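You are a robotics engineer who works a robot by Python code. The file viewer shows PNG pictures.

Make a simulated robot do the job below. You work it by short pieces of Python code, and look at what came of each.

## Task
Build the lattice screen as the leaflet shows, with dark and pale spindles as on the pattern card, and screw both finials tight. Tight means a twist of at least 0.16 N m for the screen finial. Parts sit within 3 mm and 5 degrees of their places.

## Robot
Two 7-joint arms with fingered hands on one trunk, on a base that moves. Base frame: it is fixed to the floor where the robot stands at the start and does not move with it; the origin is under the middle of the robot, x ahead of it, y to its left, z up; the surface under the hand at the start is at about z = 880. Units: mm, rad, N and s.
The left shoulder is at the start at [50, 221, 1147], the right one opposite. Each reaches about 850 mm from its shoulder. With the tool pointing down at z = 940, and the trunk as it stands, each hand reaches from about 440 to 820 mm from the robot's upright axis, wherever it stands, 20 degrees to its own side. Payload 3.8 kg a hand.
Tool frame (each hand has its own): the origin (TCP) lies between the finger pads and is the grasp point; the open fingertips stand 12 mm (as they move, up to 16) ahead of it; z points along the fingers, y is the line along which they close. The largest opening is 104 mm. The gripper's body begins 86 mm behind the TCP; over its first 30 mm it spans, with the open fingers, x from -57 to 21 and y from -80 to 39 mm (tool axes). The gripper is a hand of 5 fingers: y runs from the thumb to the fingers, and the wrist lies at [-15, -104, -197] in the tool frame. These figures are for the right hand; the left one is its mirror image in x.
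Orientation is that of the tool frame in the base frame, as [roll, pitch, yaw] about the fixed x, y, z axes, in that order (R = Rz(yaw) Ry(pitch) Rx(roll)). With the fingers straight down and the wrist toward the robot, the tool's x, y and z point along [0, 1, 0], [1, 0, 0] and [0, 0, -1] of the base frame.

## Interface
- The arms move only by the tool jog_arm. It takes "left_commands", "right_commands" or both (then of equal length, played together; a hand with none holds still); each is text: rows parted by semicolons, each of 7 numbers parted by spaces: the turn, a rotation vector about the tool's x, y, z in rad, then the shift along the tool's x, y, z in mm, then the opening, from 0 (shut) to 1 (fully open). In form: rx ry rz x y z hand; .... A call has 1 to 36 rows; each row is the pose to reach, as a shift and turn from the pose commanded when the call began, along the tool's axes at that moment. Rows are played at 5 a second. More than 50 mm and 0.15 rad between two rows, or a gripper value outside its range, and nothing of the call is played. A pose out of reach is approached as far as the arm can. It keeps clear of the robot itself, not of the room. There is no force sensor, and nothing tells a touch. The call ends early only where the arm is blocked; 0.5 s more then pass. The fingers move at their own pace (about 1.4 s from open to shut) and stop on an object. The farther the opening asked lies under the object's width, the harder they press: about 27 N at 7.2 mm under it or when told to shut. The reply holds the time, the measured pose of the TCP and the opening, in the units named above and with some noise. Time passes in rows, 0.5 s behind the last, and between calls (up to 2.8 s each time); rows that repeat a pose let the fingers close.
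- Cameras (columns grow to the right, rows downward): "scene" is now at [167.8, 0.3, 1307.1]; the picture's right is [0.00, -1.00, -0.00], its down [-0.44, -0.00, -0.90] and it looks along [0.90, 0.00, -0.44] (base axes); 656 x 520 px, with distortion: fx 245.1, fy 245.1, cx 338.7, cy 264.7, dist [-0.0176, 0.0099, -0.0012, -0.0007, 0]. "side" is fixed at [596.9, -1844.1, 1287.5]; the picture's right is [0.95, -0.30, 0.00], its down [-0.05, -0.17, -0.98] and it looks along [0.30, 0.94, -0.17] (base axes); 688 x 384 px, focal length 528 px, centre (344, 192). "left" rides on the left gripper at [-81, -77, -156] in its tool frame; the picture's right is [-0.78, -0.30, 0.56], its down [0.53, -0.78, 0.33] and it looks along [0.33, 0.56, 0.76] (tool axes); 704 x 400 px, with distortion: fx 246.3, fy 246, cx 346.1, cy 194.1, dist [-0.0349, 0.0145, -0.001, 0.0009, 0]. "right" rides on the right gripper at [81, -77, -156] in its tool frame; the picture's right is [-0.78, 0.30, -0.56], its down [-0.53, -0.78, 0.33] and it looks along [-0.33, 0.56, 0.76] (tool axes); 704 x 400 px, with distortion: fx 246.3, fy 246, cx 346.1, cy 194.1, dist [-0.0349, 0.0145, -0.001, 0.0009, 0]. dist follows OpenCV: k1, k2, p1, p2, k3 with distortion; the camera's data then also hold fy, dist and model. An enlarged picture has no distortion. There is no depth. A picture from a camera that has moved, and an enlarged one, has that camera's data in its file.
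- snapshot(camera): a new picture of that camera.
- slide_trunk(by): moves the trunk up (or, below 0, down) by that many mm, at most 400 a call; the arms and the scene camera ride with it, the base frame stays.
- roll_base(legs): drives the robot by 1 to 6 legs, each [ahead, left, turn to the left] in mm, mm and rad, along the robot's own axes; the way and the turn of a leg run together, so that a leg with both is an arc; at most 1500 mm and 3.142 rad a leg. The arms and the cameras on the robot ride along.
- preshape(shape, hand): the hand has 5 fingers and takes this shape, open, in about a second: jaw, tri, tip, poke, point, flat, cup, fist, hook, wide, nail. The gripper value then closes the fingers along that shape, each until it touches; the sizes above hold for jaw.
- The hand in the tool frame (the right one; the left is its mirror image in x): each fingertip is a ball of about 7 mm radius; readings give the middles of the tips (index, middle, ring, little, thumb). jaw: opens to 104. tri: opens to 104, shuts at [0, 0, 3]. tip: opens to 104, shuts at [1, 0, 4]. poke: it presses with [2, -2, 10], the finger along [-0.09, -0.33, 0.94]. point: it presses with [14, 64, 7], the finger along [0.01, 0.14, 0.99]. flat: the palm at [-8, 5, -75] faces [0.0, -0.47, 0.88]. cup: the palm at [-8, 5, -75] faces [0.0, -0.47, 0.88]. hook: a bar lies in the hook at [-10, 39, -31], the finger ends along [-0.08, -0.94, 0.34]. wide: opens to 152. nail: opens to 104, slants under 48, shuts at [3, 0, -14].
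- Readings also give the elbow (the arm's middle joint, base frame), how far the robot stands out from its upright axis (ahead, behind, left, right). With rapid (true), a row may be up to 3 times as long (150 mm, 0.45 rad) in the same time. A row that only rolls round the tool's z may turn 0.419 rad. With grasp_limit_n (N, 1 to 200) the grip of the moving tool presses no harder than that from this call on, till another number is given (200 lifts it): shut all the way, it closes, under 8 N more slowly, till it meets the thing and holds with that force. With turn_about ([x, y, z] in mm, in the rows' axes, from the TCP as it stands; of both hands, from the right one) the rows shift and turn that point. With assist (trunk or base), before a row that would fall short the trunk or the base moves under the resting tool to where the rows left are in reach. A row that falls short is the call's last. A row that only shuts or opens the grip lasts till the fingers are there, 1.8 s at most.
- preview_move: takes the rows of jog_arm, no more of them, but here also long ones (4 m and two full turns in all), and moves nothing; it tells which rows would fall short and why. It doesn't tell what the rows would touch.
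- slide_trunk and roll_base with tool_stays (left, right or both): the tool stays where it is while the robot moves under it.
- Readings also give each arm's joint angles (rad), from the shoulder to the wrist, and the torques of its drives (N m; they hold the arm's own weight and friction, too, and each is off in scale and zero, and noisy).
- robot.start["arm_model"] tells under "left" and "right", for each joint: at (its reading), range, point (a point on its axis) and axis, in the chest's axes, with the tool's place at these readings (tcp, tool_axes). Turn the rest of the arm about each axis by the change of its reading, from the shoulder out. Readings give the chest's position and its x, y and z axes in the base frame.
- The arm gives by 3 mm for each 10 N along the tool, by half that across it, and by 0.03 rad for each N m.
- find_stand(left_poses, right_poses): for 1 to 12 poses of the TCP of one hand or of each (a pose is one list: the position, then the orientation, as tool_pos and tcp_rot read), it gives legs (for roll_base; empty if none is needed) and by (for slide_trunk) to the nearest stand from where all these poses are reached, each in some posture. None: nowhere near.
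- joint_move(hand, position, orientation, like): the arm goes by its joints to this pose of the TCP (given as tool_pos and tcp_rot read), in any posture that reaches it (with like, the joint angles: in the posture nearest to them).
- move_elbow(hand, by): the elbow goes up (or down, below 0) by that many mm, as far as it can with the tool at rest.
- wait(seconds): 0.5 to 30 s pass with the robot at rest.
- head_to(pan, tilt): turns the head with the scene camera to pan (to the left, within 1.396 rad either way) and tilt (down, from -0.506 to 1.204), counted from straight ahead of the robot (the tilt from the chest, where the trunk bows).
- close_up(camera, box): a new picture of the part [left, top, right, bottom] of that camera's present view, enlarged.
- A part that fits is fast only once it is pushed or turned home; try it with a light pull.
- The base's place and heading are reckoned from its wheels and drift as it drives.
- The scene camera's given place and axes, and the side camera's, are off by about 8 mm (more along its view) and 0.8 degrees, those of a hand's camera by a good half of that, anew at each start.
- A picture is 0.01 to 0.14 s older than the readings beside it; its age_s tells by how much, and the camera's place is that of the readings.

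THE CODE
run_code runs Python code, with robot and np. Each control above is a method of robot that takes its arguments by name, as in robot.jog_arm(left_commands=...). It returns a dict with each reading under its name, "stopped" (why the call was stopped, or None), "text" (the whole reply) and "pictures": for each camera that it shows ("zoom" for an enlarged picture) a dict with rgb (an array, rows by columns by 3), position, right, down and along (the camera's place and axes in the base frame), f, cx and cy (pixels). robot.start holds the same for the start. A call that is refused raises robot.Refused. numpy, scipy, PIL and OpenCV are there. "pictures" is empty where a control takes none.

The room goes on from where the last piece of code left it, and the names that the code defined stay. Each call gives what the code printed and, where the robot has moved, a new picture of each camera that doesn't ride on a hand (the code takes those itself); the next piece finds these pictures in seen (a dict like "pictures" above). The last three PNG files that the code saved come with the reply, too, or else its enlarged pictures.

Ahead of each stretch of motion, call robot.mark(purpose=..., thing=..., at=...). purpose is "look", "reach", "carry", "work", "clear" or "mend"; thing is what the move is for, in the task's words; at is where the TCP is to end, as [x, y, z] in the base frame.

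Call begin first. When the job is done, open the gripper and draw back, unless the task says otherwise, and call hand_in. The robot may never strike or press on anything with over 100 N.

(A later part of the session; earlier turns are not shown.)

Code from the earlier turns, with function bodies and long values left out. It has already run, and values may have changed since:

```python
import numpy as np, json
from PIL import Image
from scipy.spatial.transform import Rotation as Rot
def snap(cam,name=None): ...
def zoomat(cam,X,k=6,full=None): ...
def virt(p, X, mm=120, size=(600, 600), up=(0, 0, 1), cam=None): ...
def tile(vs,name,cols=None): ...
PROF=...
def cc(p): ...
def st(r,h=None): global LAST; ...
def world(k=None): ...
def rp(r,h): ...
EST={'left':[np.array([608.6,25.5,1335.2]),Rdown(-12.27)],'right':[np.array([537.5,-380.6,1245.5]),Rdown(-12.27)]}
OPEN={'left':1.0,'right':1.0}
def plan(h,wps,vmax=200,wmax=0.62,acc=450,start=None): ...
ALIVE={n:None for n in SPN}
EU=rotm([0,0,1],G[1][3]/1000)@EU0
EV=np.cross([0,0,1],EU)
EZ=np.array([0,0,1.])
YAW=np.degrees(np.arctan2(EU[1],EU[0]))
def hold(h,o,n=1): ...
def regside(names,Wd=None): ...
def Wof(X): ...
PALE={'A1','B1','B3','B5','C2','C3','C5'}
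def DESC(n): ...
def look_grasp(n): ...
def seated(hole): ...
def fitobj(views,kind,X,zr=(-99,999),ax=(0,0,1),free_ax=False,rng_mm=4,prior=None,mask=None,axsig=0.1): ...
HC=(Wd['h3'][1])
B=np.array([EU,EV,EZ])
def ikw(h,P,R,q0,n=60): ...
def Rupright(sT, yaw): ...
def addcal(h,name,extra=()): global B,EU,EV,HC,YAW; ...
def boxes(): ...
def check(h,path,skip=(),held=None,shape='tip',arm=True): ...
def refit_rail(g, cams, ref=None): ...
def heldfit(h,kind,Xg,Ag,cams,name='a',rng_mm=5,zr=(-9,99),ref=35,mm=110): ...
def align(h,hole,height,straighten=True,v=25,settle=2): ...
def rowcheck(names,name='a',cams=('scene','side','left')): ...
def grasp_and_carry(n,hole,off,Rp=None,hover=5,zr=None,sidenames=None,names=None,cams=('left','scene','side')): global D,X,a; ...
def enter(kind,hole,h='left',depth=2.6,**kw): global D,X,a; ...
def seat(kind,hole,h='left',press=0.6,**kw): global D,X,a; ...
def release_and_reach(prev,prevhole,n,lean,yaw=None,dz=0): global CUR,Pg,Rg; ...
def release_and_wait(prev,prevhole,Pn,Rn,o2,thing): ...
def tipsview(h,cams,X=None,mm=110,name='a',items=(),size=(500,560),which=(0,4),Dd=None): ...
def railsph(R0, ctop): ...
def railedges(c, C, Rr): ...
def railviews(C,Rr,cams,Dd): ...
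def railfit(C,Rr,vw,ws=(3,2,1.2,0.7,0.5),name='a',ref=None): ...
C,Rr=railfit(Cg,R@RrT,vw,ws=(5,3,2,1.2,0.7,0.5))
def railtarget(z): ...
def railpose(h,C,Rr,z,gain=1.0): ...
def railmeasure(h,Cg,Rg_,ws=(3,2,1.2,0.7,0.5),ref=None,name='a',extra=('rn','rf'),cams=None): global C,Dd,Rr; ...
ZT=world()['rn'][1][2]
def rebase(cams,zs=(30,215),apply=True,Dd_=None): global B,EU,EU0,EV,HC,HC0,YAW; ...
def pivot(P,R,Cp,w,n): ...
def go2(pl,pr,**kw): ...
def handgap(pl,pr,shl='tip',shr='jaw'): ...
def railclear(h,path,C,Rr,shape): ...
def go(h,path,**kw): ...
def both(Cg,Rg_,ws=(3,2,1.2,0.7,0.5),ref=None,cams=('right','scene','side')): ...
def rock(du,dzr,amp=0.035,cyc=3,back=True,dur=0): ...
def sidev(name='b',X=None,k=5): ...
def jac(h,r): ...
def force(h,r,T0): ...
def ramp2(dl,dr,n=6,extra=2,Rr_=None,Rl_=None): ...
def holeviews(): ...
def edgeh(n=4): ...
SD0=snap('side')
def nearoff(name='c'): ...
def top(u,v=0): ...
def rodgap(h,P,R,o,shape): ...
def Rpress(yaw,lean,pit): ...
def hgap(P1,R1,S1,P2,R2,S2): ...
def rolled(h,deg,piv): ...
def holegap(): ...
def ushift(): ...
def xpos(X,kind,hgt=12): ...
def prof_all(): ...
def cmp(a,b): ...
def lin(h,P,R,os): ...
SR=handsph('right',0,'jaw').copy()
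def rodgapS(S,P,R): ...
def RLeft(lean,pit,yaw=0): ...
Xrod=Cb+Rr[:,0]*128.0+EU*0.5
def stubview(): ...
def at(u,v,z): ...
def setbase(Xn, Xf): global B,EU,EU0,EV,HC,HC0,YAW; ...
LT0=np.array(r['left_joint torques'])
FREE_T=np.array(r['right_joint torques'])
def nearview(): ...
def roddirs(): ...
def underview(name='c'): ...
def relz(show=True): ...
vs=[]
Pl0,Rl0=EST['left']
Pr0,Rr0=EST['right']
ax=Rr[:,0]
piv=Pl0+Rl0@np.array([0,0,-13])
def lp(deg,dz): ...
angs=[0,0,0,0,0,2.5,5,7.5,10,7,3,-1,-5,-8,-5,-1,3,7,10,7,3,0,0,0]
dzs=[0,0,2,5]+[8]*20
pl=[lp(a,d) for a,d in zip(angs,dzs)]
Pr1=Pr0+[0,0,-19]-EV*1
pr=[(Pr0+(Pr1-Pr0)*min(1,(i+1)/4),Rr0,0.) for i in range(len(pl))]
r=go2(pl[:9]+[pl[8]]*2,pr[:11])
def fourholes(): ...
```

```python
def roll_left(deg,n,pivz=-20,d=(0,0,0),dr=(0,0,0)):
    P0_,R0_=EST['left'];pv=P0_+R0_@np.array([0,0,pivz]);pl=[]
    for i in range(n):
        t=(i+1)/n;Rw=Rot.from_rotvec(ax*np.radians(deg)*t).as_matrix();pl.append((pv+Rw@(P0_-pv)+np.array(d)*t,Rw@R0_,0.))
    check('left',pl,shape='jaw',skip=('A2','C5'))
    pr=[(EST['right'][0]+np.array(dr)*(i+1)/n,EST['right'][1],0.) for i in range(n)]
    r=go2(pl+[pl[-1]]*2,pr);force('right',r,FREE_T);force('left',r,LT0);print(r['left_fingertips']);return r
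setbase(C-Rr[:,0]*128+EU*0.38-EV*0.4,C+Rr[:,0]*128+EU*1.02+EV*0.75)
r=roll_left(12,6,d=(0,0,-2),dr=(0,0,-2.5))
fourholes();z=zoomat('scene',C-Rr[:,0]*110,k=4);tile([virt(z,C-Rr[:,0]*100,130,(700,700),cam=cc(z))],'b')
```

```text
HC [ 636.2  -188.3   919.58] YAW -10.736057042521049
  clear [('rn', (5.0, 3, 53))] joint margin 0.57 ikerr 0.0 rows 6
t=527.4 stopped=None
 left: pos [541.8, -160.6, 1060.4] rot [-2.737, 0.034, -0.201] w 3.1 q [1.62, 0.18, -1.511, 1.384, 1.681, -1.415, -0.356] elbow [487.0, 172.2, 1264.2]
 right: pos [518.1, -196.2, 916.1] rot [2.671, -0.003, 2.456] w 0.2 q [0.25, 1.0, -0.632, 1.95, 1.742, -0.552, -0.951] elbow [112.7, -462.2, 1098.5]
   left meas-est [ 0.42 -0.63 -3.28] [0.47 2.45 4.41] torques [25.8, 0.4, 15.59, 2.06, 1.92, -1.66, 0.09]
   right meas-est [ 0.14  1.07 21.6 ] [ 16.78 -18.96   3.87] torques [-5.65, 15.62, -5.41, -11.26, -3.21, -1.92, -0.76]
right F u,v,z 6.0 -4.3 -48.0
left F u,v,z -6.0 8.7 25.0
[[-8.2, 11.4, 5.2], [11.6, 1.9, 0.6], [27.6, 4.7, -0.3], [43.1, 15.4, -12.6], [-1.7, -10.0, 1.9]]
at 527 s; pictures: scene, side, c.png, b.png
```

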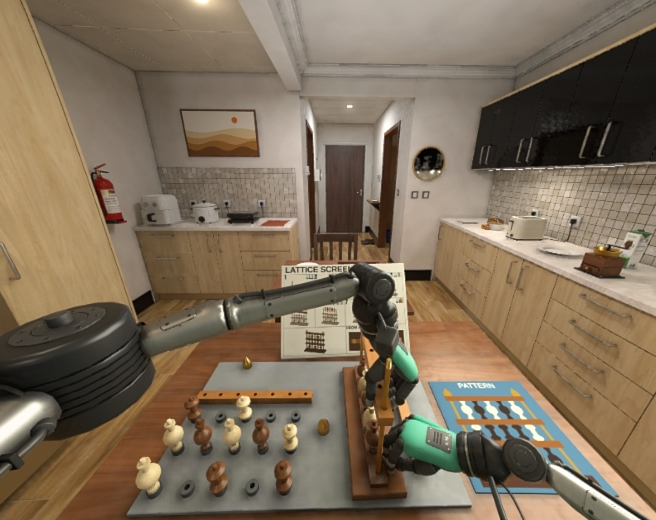

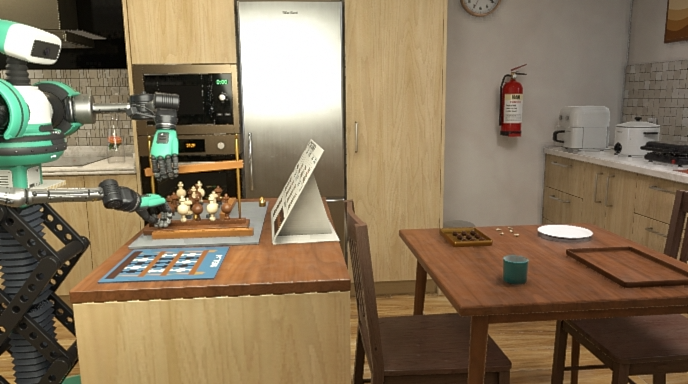

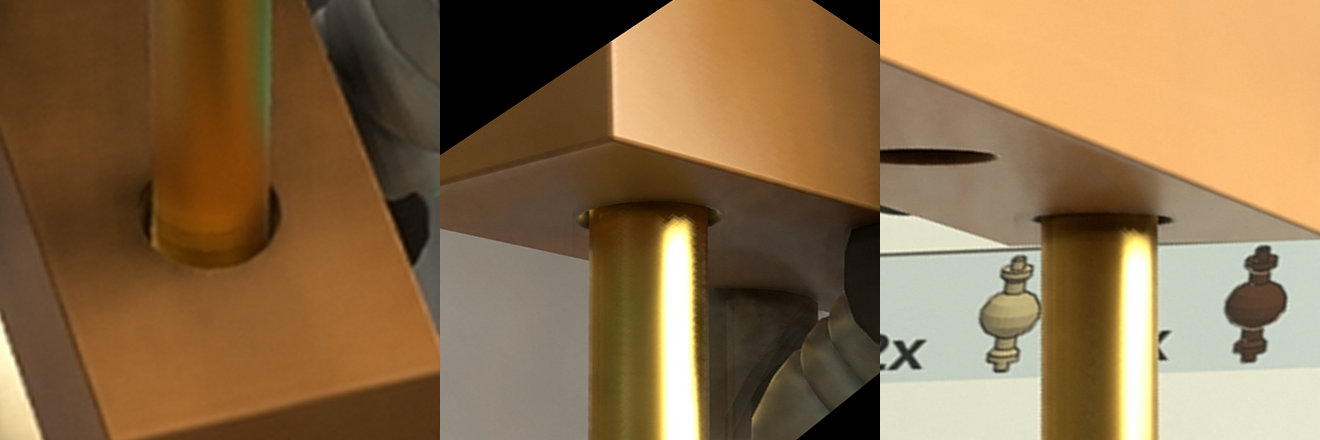

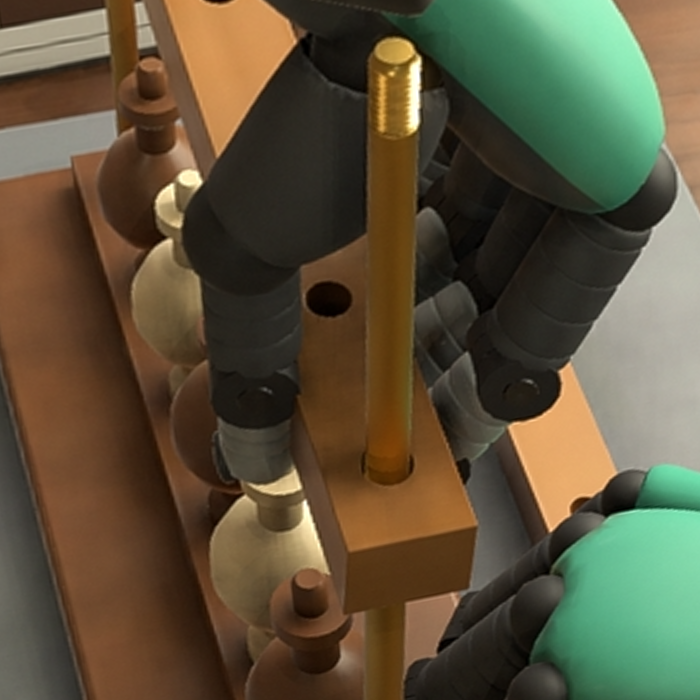

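```python
r=roll_left(8,5,d=np.array([0,0,-7])-EV*2)
fourholes();z=zoomat('scene',C-Rr[:,0]*110,k=4);tile([virt(z,C-Rr[:,0]*100,130,(700,700),cam=cc(z))],'b')
```

```text
clear [('rn', (5.1, 2, 19))] joint margin 0.49 ikerr 0.0 rows 5
t=528.9 stopped=None
 left: pos [541.1, -156.7, 1061.0] rot [-2.605, 0.025, -0.188] w 5.4 q [1.651, 0.089, -1.553, 1.297, 1.663, -1.506, -0.335] elbow [481.5, 145.6, 1270.3]
 right: pos [518.1, -196.2, 916.1] rot [2.673, -0.003, 2.454] w 0.2 q [0.25, 1.0, -0.63, 1.946, 1.742, -0.552, -0.953] elbow [108.7, -462.3, 1097.2]
   left meas-est [-0.3   2.8   3.04] [-8.71 -6.02  3.87] torques [21.29, -1.01, 11.8, 2.06, 1.25, -0.44, 0.03]
   right meas-est [ 0.14  1.07 21.6 ] [ 15.22 -17.7    1.88] torques [-6.31, 14.7, -6.41, -8.76, -2.81, -2.26, -0.65]
right F u,v,z 1.2 -3.0 -45.1
left F u,v,z -3.6 3.0 12.7
[[-7.7, 9.0, 4.3], [10.2, -0.2, 0.4], [26.7, 3.5, -0.8], [43.2, 15.5, -13.5], [0.1, -7.4, 0.2]]
at 529 s; pictures: scene, side, c.png, b.png
```

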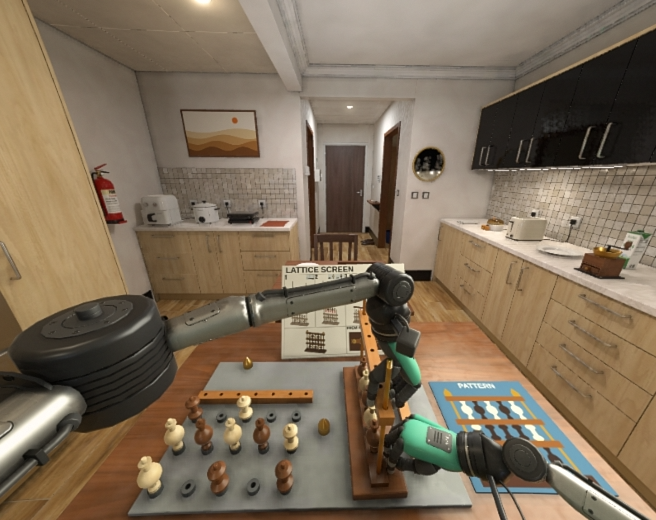

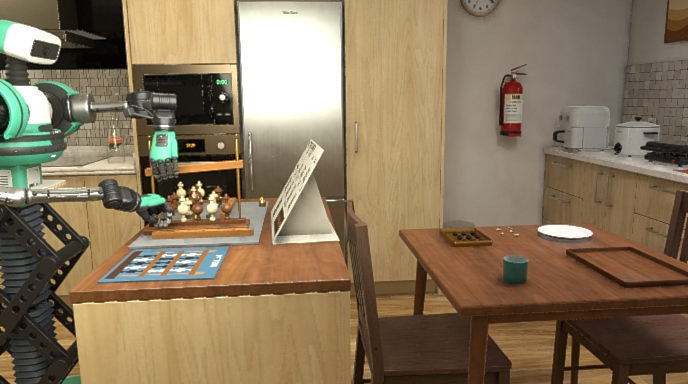

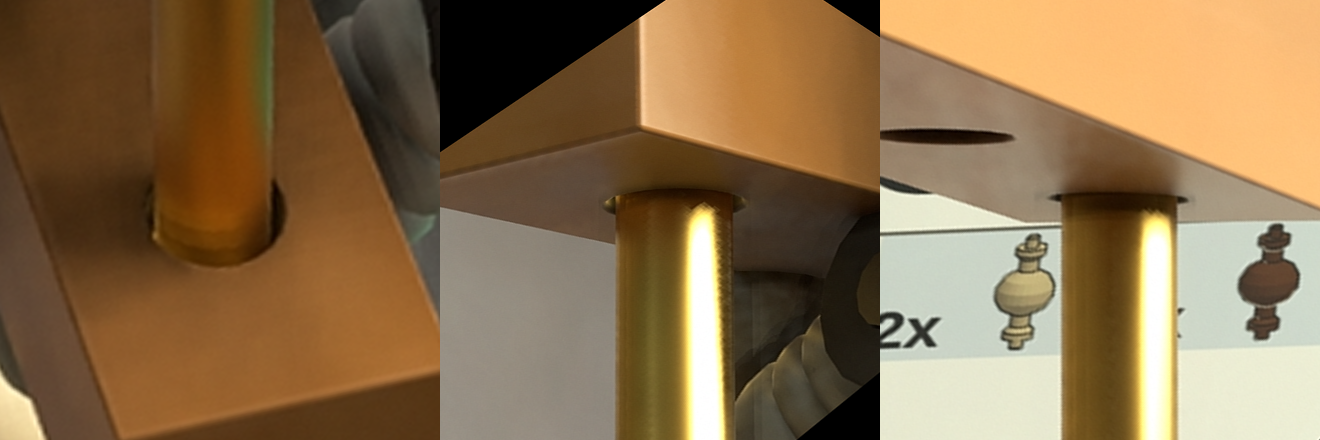

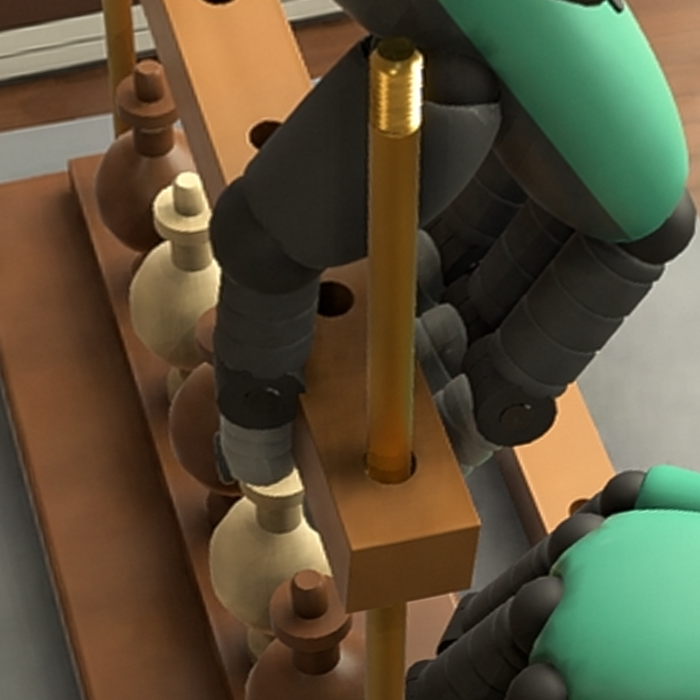

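```python
def zprofs():
    out={}
    for u in (-128,128):
        Xt=C+Rr[:,0]*u;Xt[2]=ZT-13
        z=zoomat('side',Xt,k=8,full=SD0);v=virt(z,Xt,20,(200,200),cam=cc(z));g=v['rgb'][...,0].astype(float)-v['rgb'][...,2]
        col=g[130:190].mean(0);col=np.clip(col-np.percentile(col,20),0,None);xc=int(round((col*np.arange(200)).sum()/col.sum()))
        out['t',u]=v['rgb'][:,xc-25:xc+25,0].astype(float).mean(1)
        X=C+Rr[:,0]*(u+(-9 if u<0 else -20))+Rr[:,1]*(-12)+Rr[:,2]*-20
        z=zoomat('side',X,k=8,full=SD0);v=virt(z,X,20,(200,200),cam=cc(z));out['r',u]=v['rgb'][:,80:120,0].astype(float).mean(1)
    return out
def zcmp(a,b):
    s={}
    for k in a:
        x=np.arange(200.);w=slice(50,150);f=lambda d:np.interp(x[w]+d,x,b[k])
        s[k]=-min(np.arange(-40,40,0.1),key=lambda d:-np.corrcoef(f(d),a[k][w])[0,1])/10
    n=s['r',-128]-s['t',-128];f_=s['r',128]-s['t',128];print('shifts',{k:round(v,2) for k,v in s.items()},'rail on rod: near %.2f far %.2f tilt change %.2f'%(n,f_,f_-n))
ZP0=zprofs();zcmp(ZP0,zprofs())
P0_,R0_=EST['left'];pv=P0_+R0_@np.array([0,0,-20]);pl=[];n=16
for i in range(n):
    t=(i+1)/n;Rw=Rot.from_rotvec(ax*np.radians(-42)*t).as_matrix();pl.append((pv+Rw@(P0_-pv)+(np.array([0,0,9.])+EV*1)*min(1,t*4),Rw@R0_,0.))
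check('left',pl,shape='jaw')
r=go2(pl+[pl[-1]]*2,hold('right',0.));force('right',r,FREE_T);force('left',r,LT0);print(r['left_fingertips'])
ZP1=zprofs();zcmp(ZP0,ZP1);fourholes()
```

```text
shifts {('t', -128): np.float64(-0.0), ('r', -128): np.float64(-0.0), ('t', 128): np.float64(-0.0), ('r', 128): np.float64(-0.0)} rail on rod: near 0.00 far 0.00 tilt change 0.00
  clear [('rn', (4.7, 12, 51))] joint margin 0.51 ikerr 0.0 rows 16
t=532.9 stopped=None
 left: pos [540.2, -168.4, 1054.8] rot [2.968, 0.008, -0.258] w 4.1 q [1.304, 0.48, -1.286, 1.627, 1.756, -1.025, -0.62] elbow [477.8, 263.6, 1190.3]
 right: pos [518.7, -196.2, 916.1] rot [2.673, -0.005, 2.455] w 0.2 q [0.244, 0.988, -0.634, 1.93, 1.747, -0.553, -0.972] elbow [112.1, -461.5, 1098.4]
   left meas-est [ 1.12  3.94 -9.61] [13.32 -2.24 -0.45] torques [28.19, -5.2, 22.51, 7.39, 3.9, 4.35, 0.3]
   right meas-est [ 0.74  1.07 21.6 ] [ 16.5  -16.15   2.86] torques [-5.88, 13.83, -6.62, -9.56, -2.96, -1.99, -0.74]
right F u,v,z 4.9 -0.1 -47.9
left F u,v,z -4.8 -0.8 31.9
[[-7.7, 9.0, 4.3], [10.7, 2.1, 1.1], [28.2, 5.3, -0.3], [43.2, 15.5, -13.5], [-1.7, -9.1, 0.6]]
shifts {('t', -128): np.float64(0.02), ('r', -128): np.float64(0.51), ('t', 128): np.float64(0.02), ('r', 128): np.float64(0.41)} rail on rod: near 0.49 far 0.39 tilt change -0.10
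at 533 s; pictures: scene, side, c.png
```

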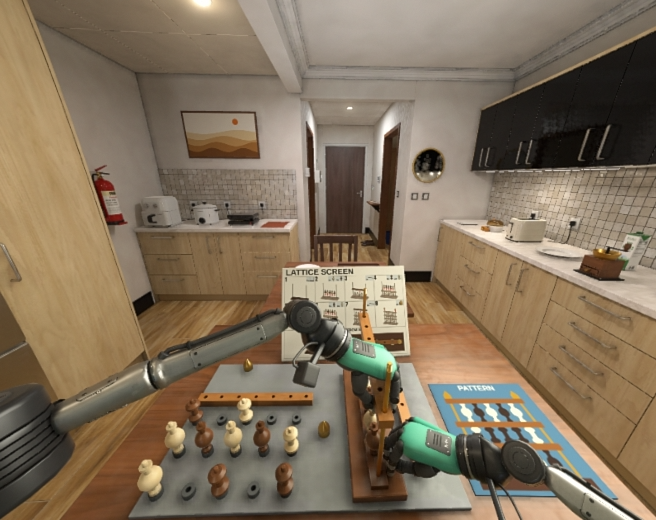

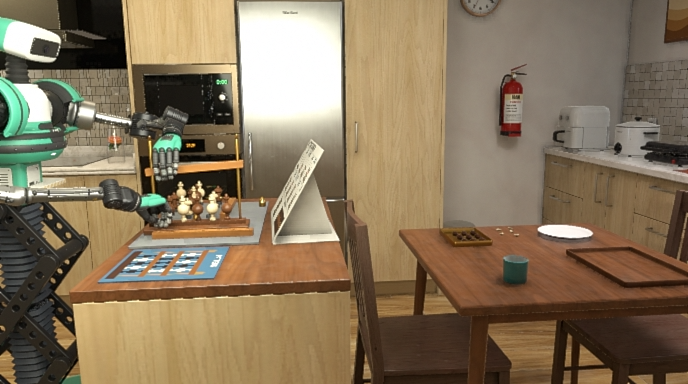

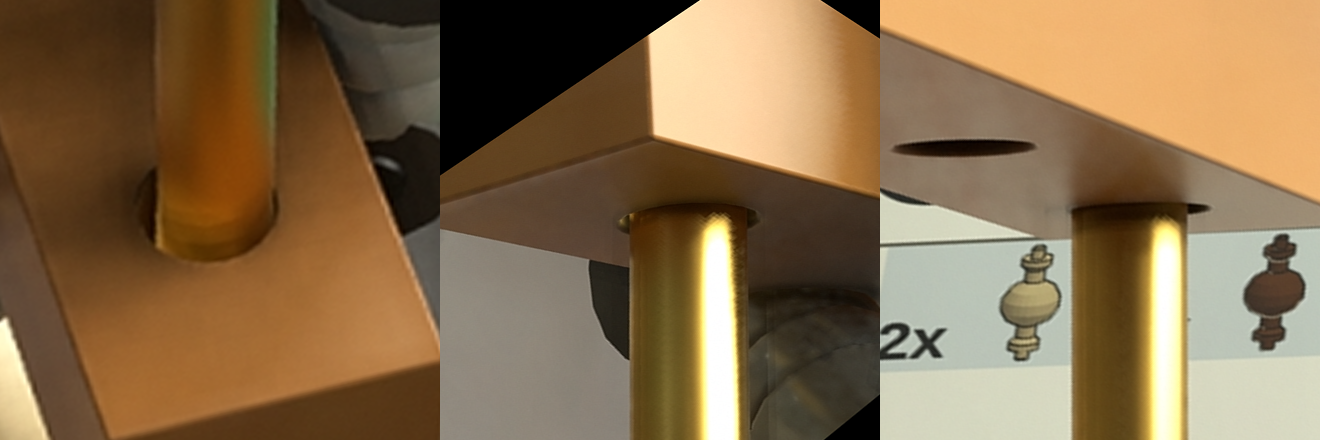

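```python
P0_,R0_=EST['left'];pv=P0_+R0_@np.array([0,0,-20]);pl=[]
for i in range(28):
    t=(1-np.cos(2*np.pi*(i+1)/14))/2;Rw=Rot.from_rotvec(ax*np.radians(36)*t).as_matrix();pl.append((pv+Rw@(P0_-pv)+np.array([0,0,-2.])*t,Rw@R0_,0.))
r=go2(pl+[pl[-1]]*2,hold('right',0.));force('right',r,FREE_T);force('left',r,LT0);print(r['left_fingertips'])
ZP2=zprofs();zcmp(ZP1,ZP2);fourholes()
```

```text
t=538.9 stopped=None
 left: pos [539.7, -171.0, 1057.7] rot [2.967, 0.006, -0.261] w 4.0 q [1.323, 0.483, -1.302, 1.625, 1.777, -1.014, -0.625] elbow [475.7, 262.6, 1194.2]
 right: pos [519.4, -195.1, 916.2] rot [2.675, -0.005, 2.455] w 0.2 q [0.248, 0.993, -0.634, 1.936, 1.744, -0.553, -0.962] elbow [110.0, -461.1, 1098.1]
   left meas-est [ 0.62  1.34 -6.71] [11.84 -3.93 -3.43] torques [27.84, -4.8, 22.45, 6.79, 3.67, 4.59, 0.28]
   right meas-est [ 1.44  2.17 21.7 ] [ 14.95 -14.88   2.87] torques [-5.44, 13.8, -6.27, -8.16, -2.74, -2.03, -0.68]
right F u,v,z 2.5 -0.9 -44.5
left F u,v,z -3.5 -1.5 30.7
[[-7.7, 9.0, 4.3], [10.7, 2.1, 1.1], [28.2, 5.3, -0.3], [42.8, 16.8, -13.1], [-2.5, -9.3, 1.3]]
shifts {('t', -128): np.float64(0.18), ('r', -128): np.float64(0.05), ('t', 128): np.float64(0.06), ('r', 128): np.float64(0.03)} rail on rod: near -0.13 far -0.03 tilt change 0.10
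at 539 s; pictures: scene, side, c.png
```

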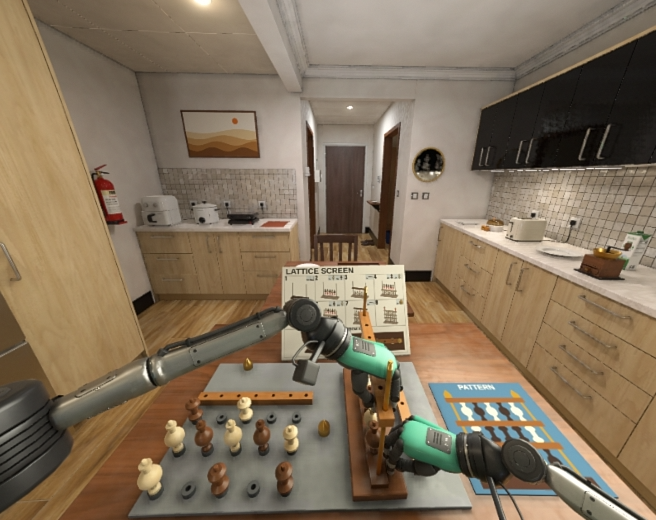

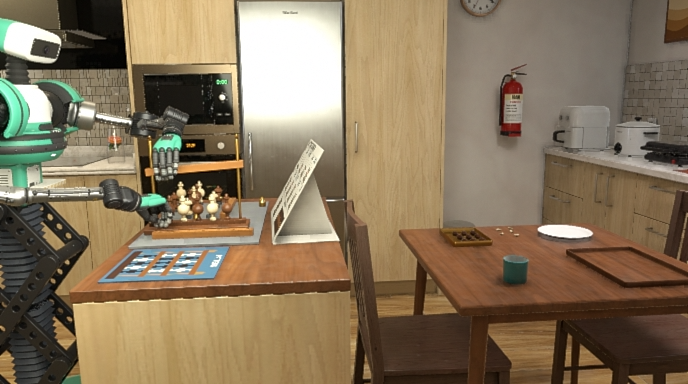

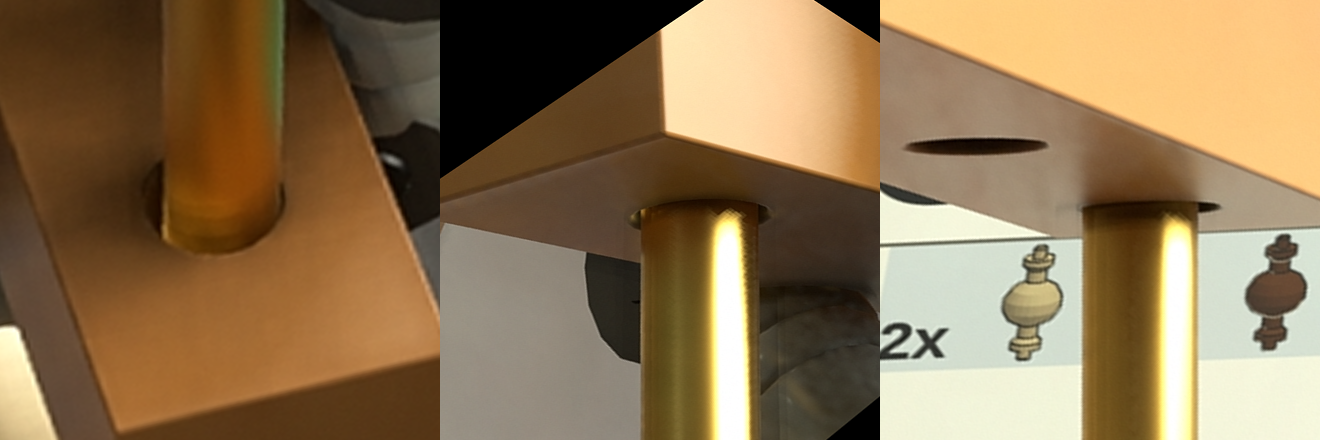

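```python
for k in PROF: print(k,np.array(PROF[k]).round(1).tolist())
Wd=world()
for n in Wd:
    if n in ALIVE or n in('fA','fB','a0','a6','c0','c6'): print(n,Wd[n][0],PALE.get(n) if isinstance(PALE,dict) else n in PALE,((Wd[n][1]-HC)@B.T).round(0))
```

```text
ball [[-9.0, 2.9], [-7.3, 4.0], [0.0, 4.0], [0.0, 9.0], [5.0, 9.0], [8.5, 5.5], [17.5, 5.5], [18.3, 7.2], [19.1, 8.5], [19.9, 9.8], [20.9, 10.9], [22.0, 12.0], [23.2, 13.0], [24.4, 13.9], [25.8, 14.7], [27.2, 15.4], [28.7, 16.0], [30.2, 16.4], [31.8, 16.7], [33.4, 16.9], [36.6, 16.9], [38.2, 16.7], [39.8, 16.4], [41.3, 16.0], [42.8, 15.4], [44.2, 14.7], [45.6, 13.9], [46.8, 13.0], [48.0, 12.0], [49.1, 10.9], [50.1, 9.8], [50.9, 8.5], [51.7, 7.2], [52.5, 5.5], [61.5, 5.5], [65.0, 9.0], [70.0, 9.0], [70.0, 4.0], [77.3, 4.0], [79.0, 2.9]]
spool [[-9.0, 2.9], [-7.3, 4.0], [0.0, 4.0], [0.0, 9.0], [5.0, 15.0], [10.2, 15.0], [15.5, 7.0], [34.5, 7.0], [39.8, 15.0], [45.0, 15.0], [50.0, 9.0], [50.0, 4.0], [57.3, 4.0], [59.0, 2.9]]
fin [[0.0, 12.3], [0.7, 13.0], [15.0, 13.0], [19.0, 12.5], [23.0, 10.7], [36.3, 1.0], [37.0, 0.1]]
rod [[-40.0, 4.0], [-14.0, 4.0], [-1.9, 4.0], [0.0, 2.9]]
hole [[0.0, 4.7], [0.0, 4.7]]
shaft [[-22, 4], [22, 4]]
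A1 ball True [-125.  409.  -19.]
A3 spool False [-127.  291.  -19.]
A5 spool False [-130.  173.  -19.]
B1 ball True [-55. 407. -19.]
B2 ball False [-56. 348. -19.]
B3 ball True [-58. 289. -19.]
B4 ball False [-59. 230. -19.]
B5 spool True [-60. 171. -19.]
C1 spool False [ 16. 406. -19.]
C3 spool True [ 13. 288. -19.]
fA fin False [-22. 103. -30.]
fB fin False [183. 335. -30.]
a0 hole False [-100.  -87.  -10.]
a6 hole False [156. -93. -10.]
c0 hole False [ 61. 150. -10.]
c6 hole False [ 67. 406. -10.]
at 539 s; pictures: none, as the robot has not moved
```

```python
Cb=C.copy();Rl=np.column_stack([EU,-EV,[0,0,-1]]);Rp=np.column_stack([-EU,EV,[0,0,-1]])
Pm=np.array(LAST['left_tool_pos']);Pq=np.array(LAST['right_tool_pos'])
Pl_a=Pm+[0,0,-2]+EV*2
pl=lin('left',Pl_a,Rl,[0,0,0,0.2,0.42])
o0=OPEN['left'];OPEN['left']=0.42
pl+=plan('left',[dict(P=top(-85)+[0,0,26],R=Rl,o=0.42,v=120,r=15),dict(P=top(30)+[0,0,28],R=Rl,o=0.45,v=160)],start=(Pl_a,Rl));OPEN['left']=o0
Pr_a=Pq+[0,0,4];Rr0=EST['right'][1]
pr=hold('right',0.,1)+lin('right',Pr_a,Rr0,[0,0,0,0])
RS=Rpress(25,22,8)
pr+=plan('right',[dict(P=Pr_a+[0,0,45]-EV*45,R=Rr0,r=30,v=130),dict(P=top(20,-115)+[0,0,0],R=RS,r=60,v=200),dict(P=top(152,-60)+[0,0,26],R=RS,v=160)],start=(Pr_a,Rr0))
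pr+=[pr[-1]]*2
check('right',pr[5:],shape='jaw');check('left',pl[5:],shape='jaw');handgap(pl,pr,'jaw','jaw');print(len(pl),len(pr))
robot.mark(purpose='mend',thing='wedged first rail',at=[float(x) for x in pr[-1][0]])
r=go2(pl,pr)
for h in('left','right'): EST[h]=list(rp(LAST,h))
railmeasure('right',C,Rr,ref=HC[2]+70,extra=(),cams=['scene','side','right'])
```

```text
clear [('A2', (-0.5, 0, 25)), ('rn', (11.2, 0, 5)), ('C5', (20.3, 0, 45))] joint margin 0.33 ikerr 19.9 rows 16
  boxes {'plate': (5.8, 0, 10), 'strip': (7.7, 0, 0), 'mat': (23.8, 0, 10)}
  clear [('rn', (5.2, 0, 51))] joint margin 0.46 ikerr 0.0 rows 8
  hand gap (20.1, 14, (np.int64(45), np.int64(5)))
13 21
t=543.2 stopped=None
 left: pos [663.4, -196.9, 1126.0] rot [-3.138, 0.0, -0.19] w 46.5 q [1.58, 0.086, -1.262, 0.838, 1.808, -1.332, -0.829] elbow [484.3, 145.4, 1264.2]
 right: pos [759.4, -277.8, 1126.2] rot [2.76, -0.14, 2.522] w 0.2 q [1.529, 0.197, -0.59, 0.194, 1.614, -1.412, -1.218] elbow [380.5, -321.3, 1267.1]
   left meas-est [-1.22 -3.18  2.11] [ 3.53 -0.67 -2.62] torques [19.46, 0.16, 6.53, 2.18, 0.61, 0.6, -0.02]
   right meas-est [-13.56  -2.02  -3.79] [-1.7   1.68  4.45] torques [24.64, 0.66, 2.82, 8.17, 0.92, 0.22, -0.19]
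  pnp scene 24 noise [-0.07  0.56 -0.91  0.13  0.55  0.18] med 0.11 bad []
  pnp right 6 noise [-1.39 -1.4   0.4   1.81 -2.92 -0.69] med 0.04 bad []
  rail 988 / 1334 near hole-rod [ 1.71  1.66 75.81] far [ 1.15  0.02 92.74] roll deg 0.42
  vis-est [-1.52  1.67 -1.53] top centre in tool [144.77 -17.59  48.7 ] rail x in tool [-89.06  45.41  -2.65]
at 569 s; pictures: scene, side, a.png
```

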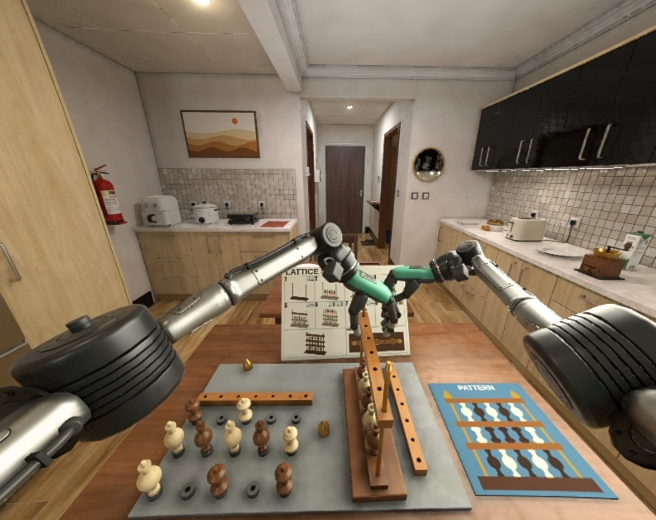

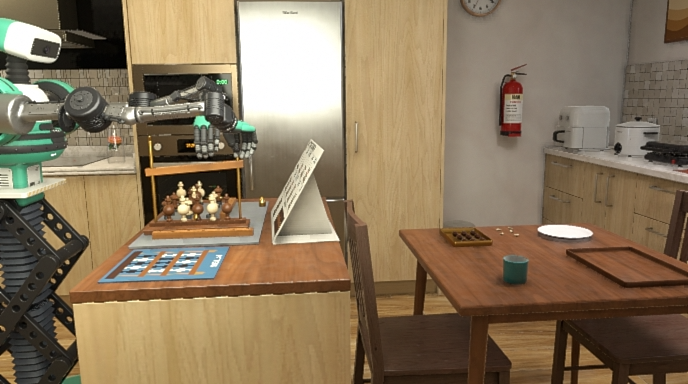

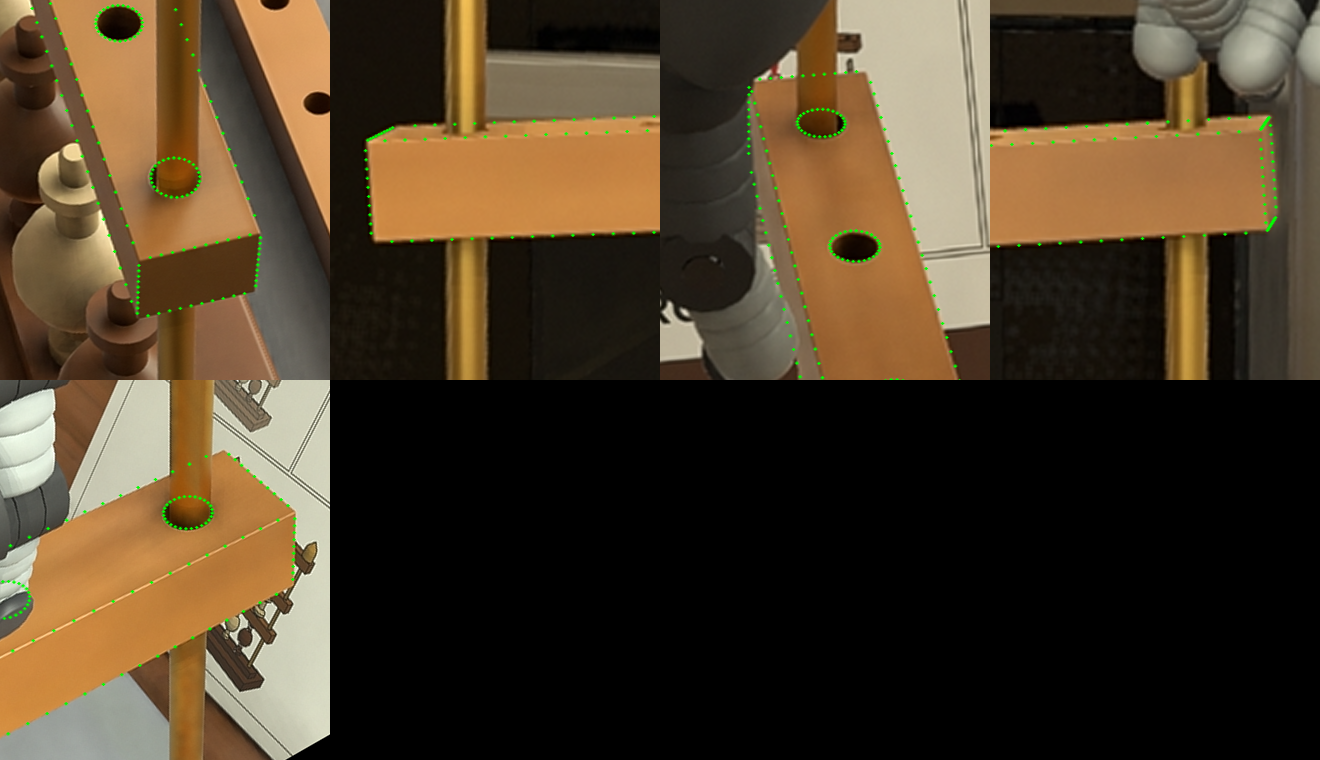

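```python
import inspect
sd=snap('side');z=zoomat('side',HC+[0,0,150],k=4,full=sd);Image.fromarray(z['rgb']).save('a.png')
sc=snap('scene');z=zoomat('scene',HC+[0,0,120],k=3);Image.fromarray(z['rgb']).save('b.png')
l=snap('left');r_=snap('right');Image.fromarray(np.vstack([l['rgb'],r_['rgb']])).save('c.png')
print(C,Rr,HC,YAW,Cb,Xrod)
```

```text
[ 636.17 -187.38 1093.8 ] [[ 0.98  0.19 -0.07]
 [-0.19  0.98  0.01]
 [ 0.07  0.01  1.  ]] [ 636.2  -188.3   919.58] -10.736057042521049 [ 635.23 -188.04 1093.9 ] [ 759.47 -219.49 1102.82]
at 575 s; pictures: a.png, b.png, c.png
```

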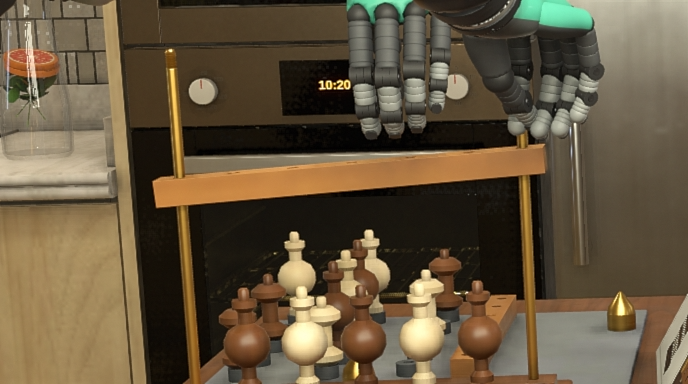

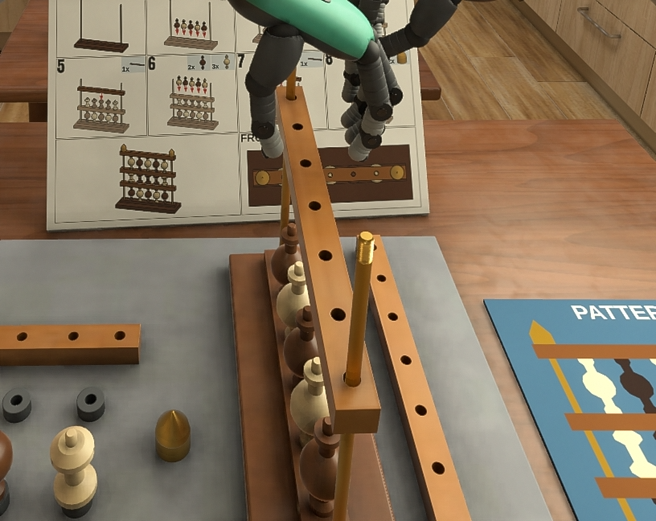

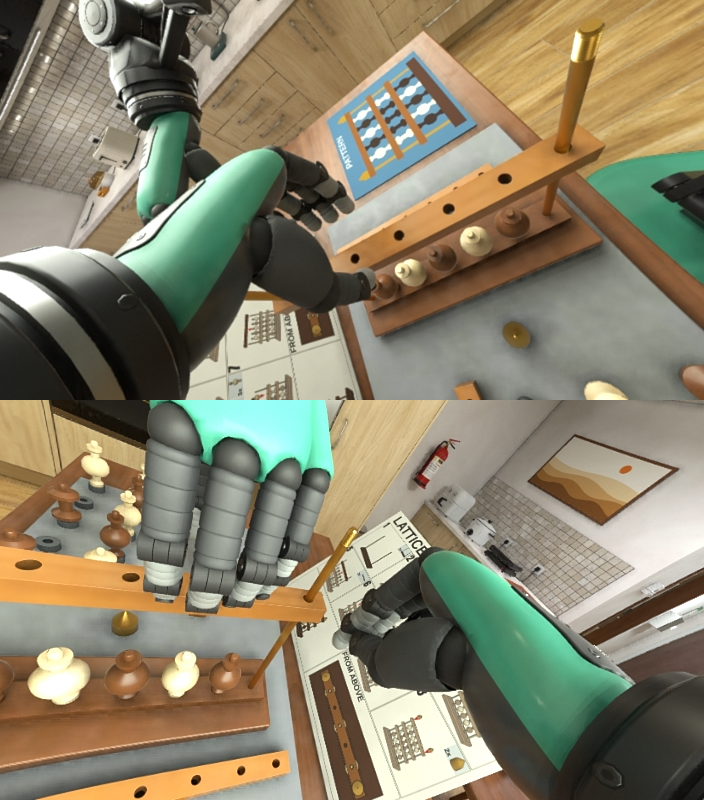

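```python
setbase(C-Rr[:,0]*128+EU*0.38-EV*0.8, C+Rr[:,0]*128+EU*1.02+EV*0.75)
print(Rl,Rp,EU,EV)
Cb=C+Rr[:,2]*0
Rl=np.array([EU,-EV,-EZ]).T;Rp=np.array([-EU,EV,-EZ]).T
Xrod=HC+EU*128+[0,0,183];print(Xrod)
for yaw in (25,28,31,34):
  for lean,pit in ((22,8),(18,8)):
    R=Rpress(yaw,lean,pit)
    for u,v in((139.5,-8),(140,-4),(140.5,-2)):
        P=top(u,v)+[0,0,6.5]-R@[6,3,3.5]
        W=P+R@[-15,-104,-197]
        print(yaw,lean,pit,u,v,rodgapS(SR,P,R),round(np.linalg.norm(W-[130.7,-221.8,1257])))
```

```text
HC [ 637.12 -187.79  919.58] YAW -10.755580738903225
[[ 0.98 -0.19  0.  ]
 [-0.19 -0.98  0.  ]
 [ 0.    0.   -1.  ]] [[-0.98  0.19  0.  ]
 [ 0.19  0.98  0.  ]
 [-0.   -0.   -1.  ]] [ 0.98 -0.19  0.  ] [ 0.19  0.98 -0.  ]
[ 762.87 -211.68 1102.58]
25 22 8 139.5 -8 (1.7, 0) 596
25 22 8 140 -4 (0.0, 0) 596
25 22 8 140.5 -2 (-0.1, 0) 596
25 18 8 139.5 -8 (1.7, 0) 601
25 18 8 140 -4 (0.0, 0) 601
25 18 8 140.5 -2 (-0.1, 0) 601
28 22 8 139.5 -8 (1.7, 0) 586
28 22 8 140 -4 (0.1, 0) 586
28 22 8 140.5 -2 (-0.0, 0) 587
28 18 8 139.5 -8 (1.7, 0) 592
28 18 8 140 -4 (0.1, 0) 592
28 18 8 140.5 -2 (-0.1, 0) 593
31 22 8 139.5 -8 (1.7, 0) 577
31 22 8 140 -4 (0.1, 0) 577
31 22 8 140.5 -2 (-0.0, 0) 578
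31 18 8 139.5 -8 (1.7, 0) 583
31 18 8 140 -4 (0.1, 0) 583
31 18 8 140.5 -2 (-0.0, 0) 584
34 22 8 139.5 -8 (1.7, 0) 568
34 22 8 140 -4 (0.1, 0) 568
34 22 8 140.5 -2 (-0.0, 0) 569
34 18 8 139.5 -8 (1.7, 0) 575
34 18 8 140 -4 (0.1, 0) 575
34 18 8 140.5 -2 (-0.0, 0) 575
at 575 s; pictures: none, as the robot has not moved
```

```python
RS=Rpress(29,22,8);PS=top(139.5,-8)+[0,0,6.5]-RS@[6,3,3.5]
RLj=RLeft(0,-3.8);PLj=top(42,0)-[0,0,13]
pl=plan('left',[dict(P=PLj+[0,0,22],R=RLj,o=0.45,r=10),dict(P=PLj,R=RLj,o=0.45)],vmax=50)
pr=plan('right',[dict(P=PS+[0,0,10]+EU*3-EV*4,R=RS,o=0)],vmax=60)
print(len(pl),len(pr),PS,PLj,top(0,0),C)
handgap(pl,pr,'jaw','jaw');handgap([(PLj-[0,0,10],RLj,0.2)],[(PS-[0,0,0],RS,0)],'jaw','jaw')
print([rodgapS(SR,p[0],p[1]) for p in pr])
print(ikw('left',PLj-[0,0,20],RLj,np.array(LAST['left_joint angles'])),ikw('right',PS-[0,0,36],RS,np.array(LAST['right_joint angles'])))
```

```text
6 5 [ 773.47 -229.08 1110.79] [ 677.3  -195.42 1083.58] [ 636.17 -187.38 1093.8 ] [ 636.17 -187.38 1093.8 ]
  hand gap (25.6, 4, (np.int64(47), np.int64(16)))
  hand gap (23.0, 0, (np.int64(48), np.int64(16)))
[(33.3, 5), (24.1, 5), (16.2, 5), (10.1, 2), (6.6, 0)]
(array([ 1.41,  0.09, -1.15,  0.87,  1.6 , -1.26, -0.89]), 0.0, 0.49, array([ 480.62,  149.8 , 1218.55])) (array([ 1.27,  0.22, -0.55,  0.57,  1.53, -1.24, -1.02]), 0.0, 0.53, array([ 367.32, -326.5 , 1193.5 ]))
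at 575 s; pictures: none, as the robot has not moved
```

```python
robot.mark(purpose='mend',thing='wedged first rail',at=[float(x) for x in PS])
r=go2(pl+[pl[-1]]*2,pr+[pr[-1]]*2)
FREE_T=np.array(r['right_joint torques']);LT0=np.array(r['left_joint torques'])
both(C,Rr,ref=HC[2]+70)
stubview()
```

```text
t=577.3 stopped=None
 left: pos [678.1, -190.8, 1085.0] rot [3.139, -0.069, -0.189] w 46.5 q [1.504, 0.124, -1.276, 0.888, 1.749, -1.234, -0.88] elbow [481.5, 156.4, 1240.7]
 right: pos [775.8, -233.1, 1120.3] rot [2.757, -0.142, 2.449] w 0.2 q [1.368, 0.239, -0.625, 0.555, 1.593, -1.267, -0.963] elbow [373.1, -332.8, 1217.6]
   left meas-est [0.8  4.62 1.42] [-3.04 -2.15 -1.45] torques [18.94, -0.02, 6.77, 2.31, 0.58, 0.64, -0.02]
   right meas-est [ 0.13  0.47 -0.49] [1.99 1.43 1.19] torques [24.34, 0.83, 4.71, 7.1, 0.81, 0.42, -0.31]
  pnp right 1 noise [-0.44 -0.25 -0.67  1.02 -2.83  0.39] med 0.03 bad []
  pnp scene 24 noise [-0.06  0.54 -0.98  0.22  0.49  0.11] med 0.11 bad []
  rail 800 / 1204 near hole-rod [ 0.79  0.89 75.82] far [ 0.23 -0.72 92.72] roll deg 0.24
  vis-est [-2.07  1.06 -1.78] top centre in tool [129.63 -65.8   21.35] rail x in tool [-85.74  51.46   0.05]
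   left tips in rail [array([ 35.08, -26.86, -16.13]), array([ 40.17,  34.37, -15.86])]
   right tips in rail [array([139.64, -12.  ,  14.5 ]), array([171.09, -27.37,  10.76]), array([184.1 , -38.14,  20.12]), array([149.99, -14.29,  19.84])]
at 605 s; pictures: scene, side, a.png, b.png, c.png
```

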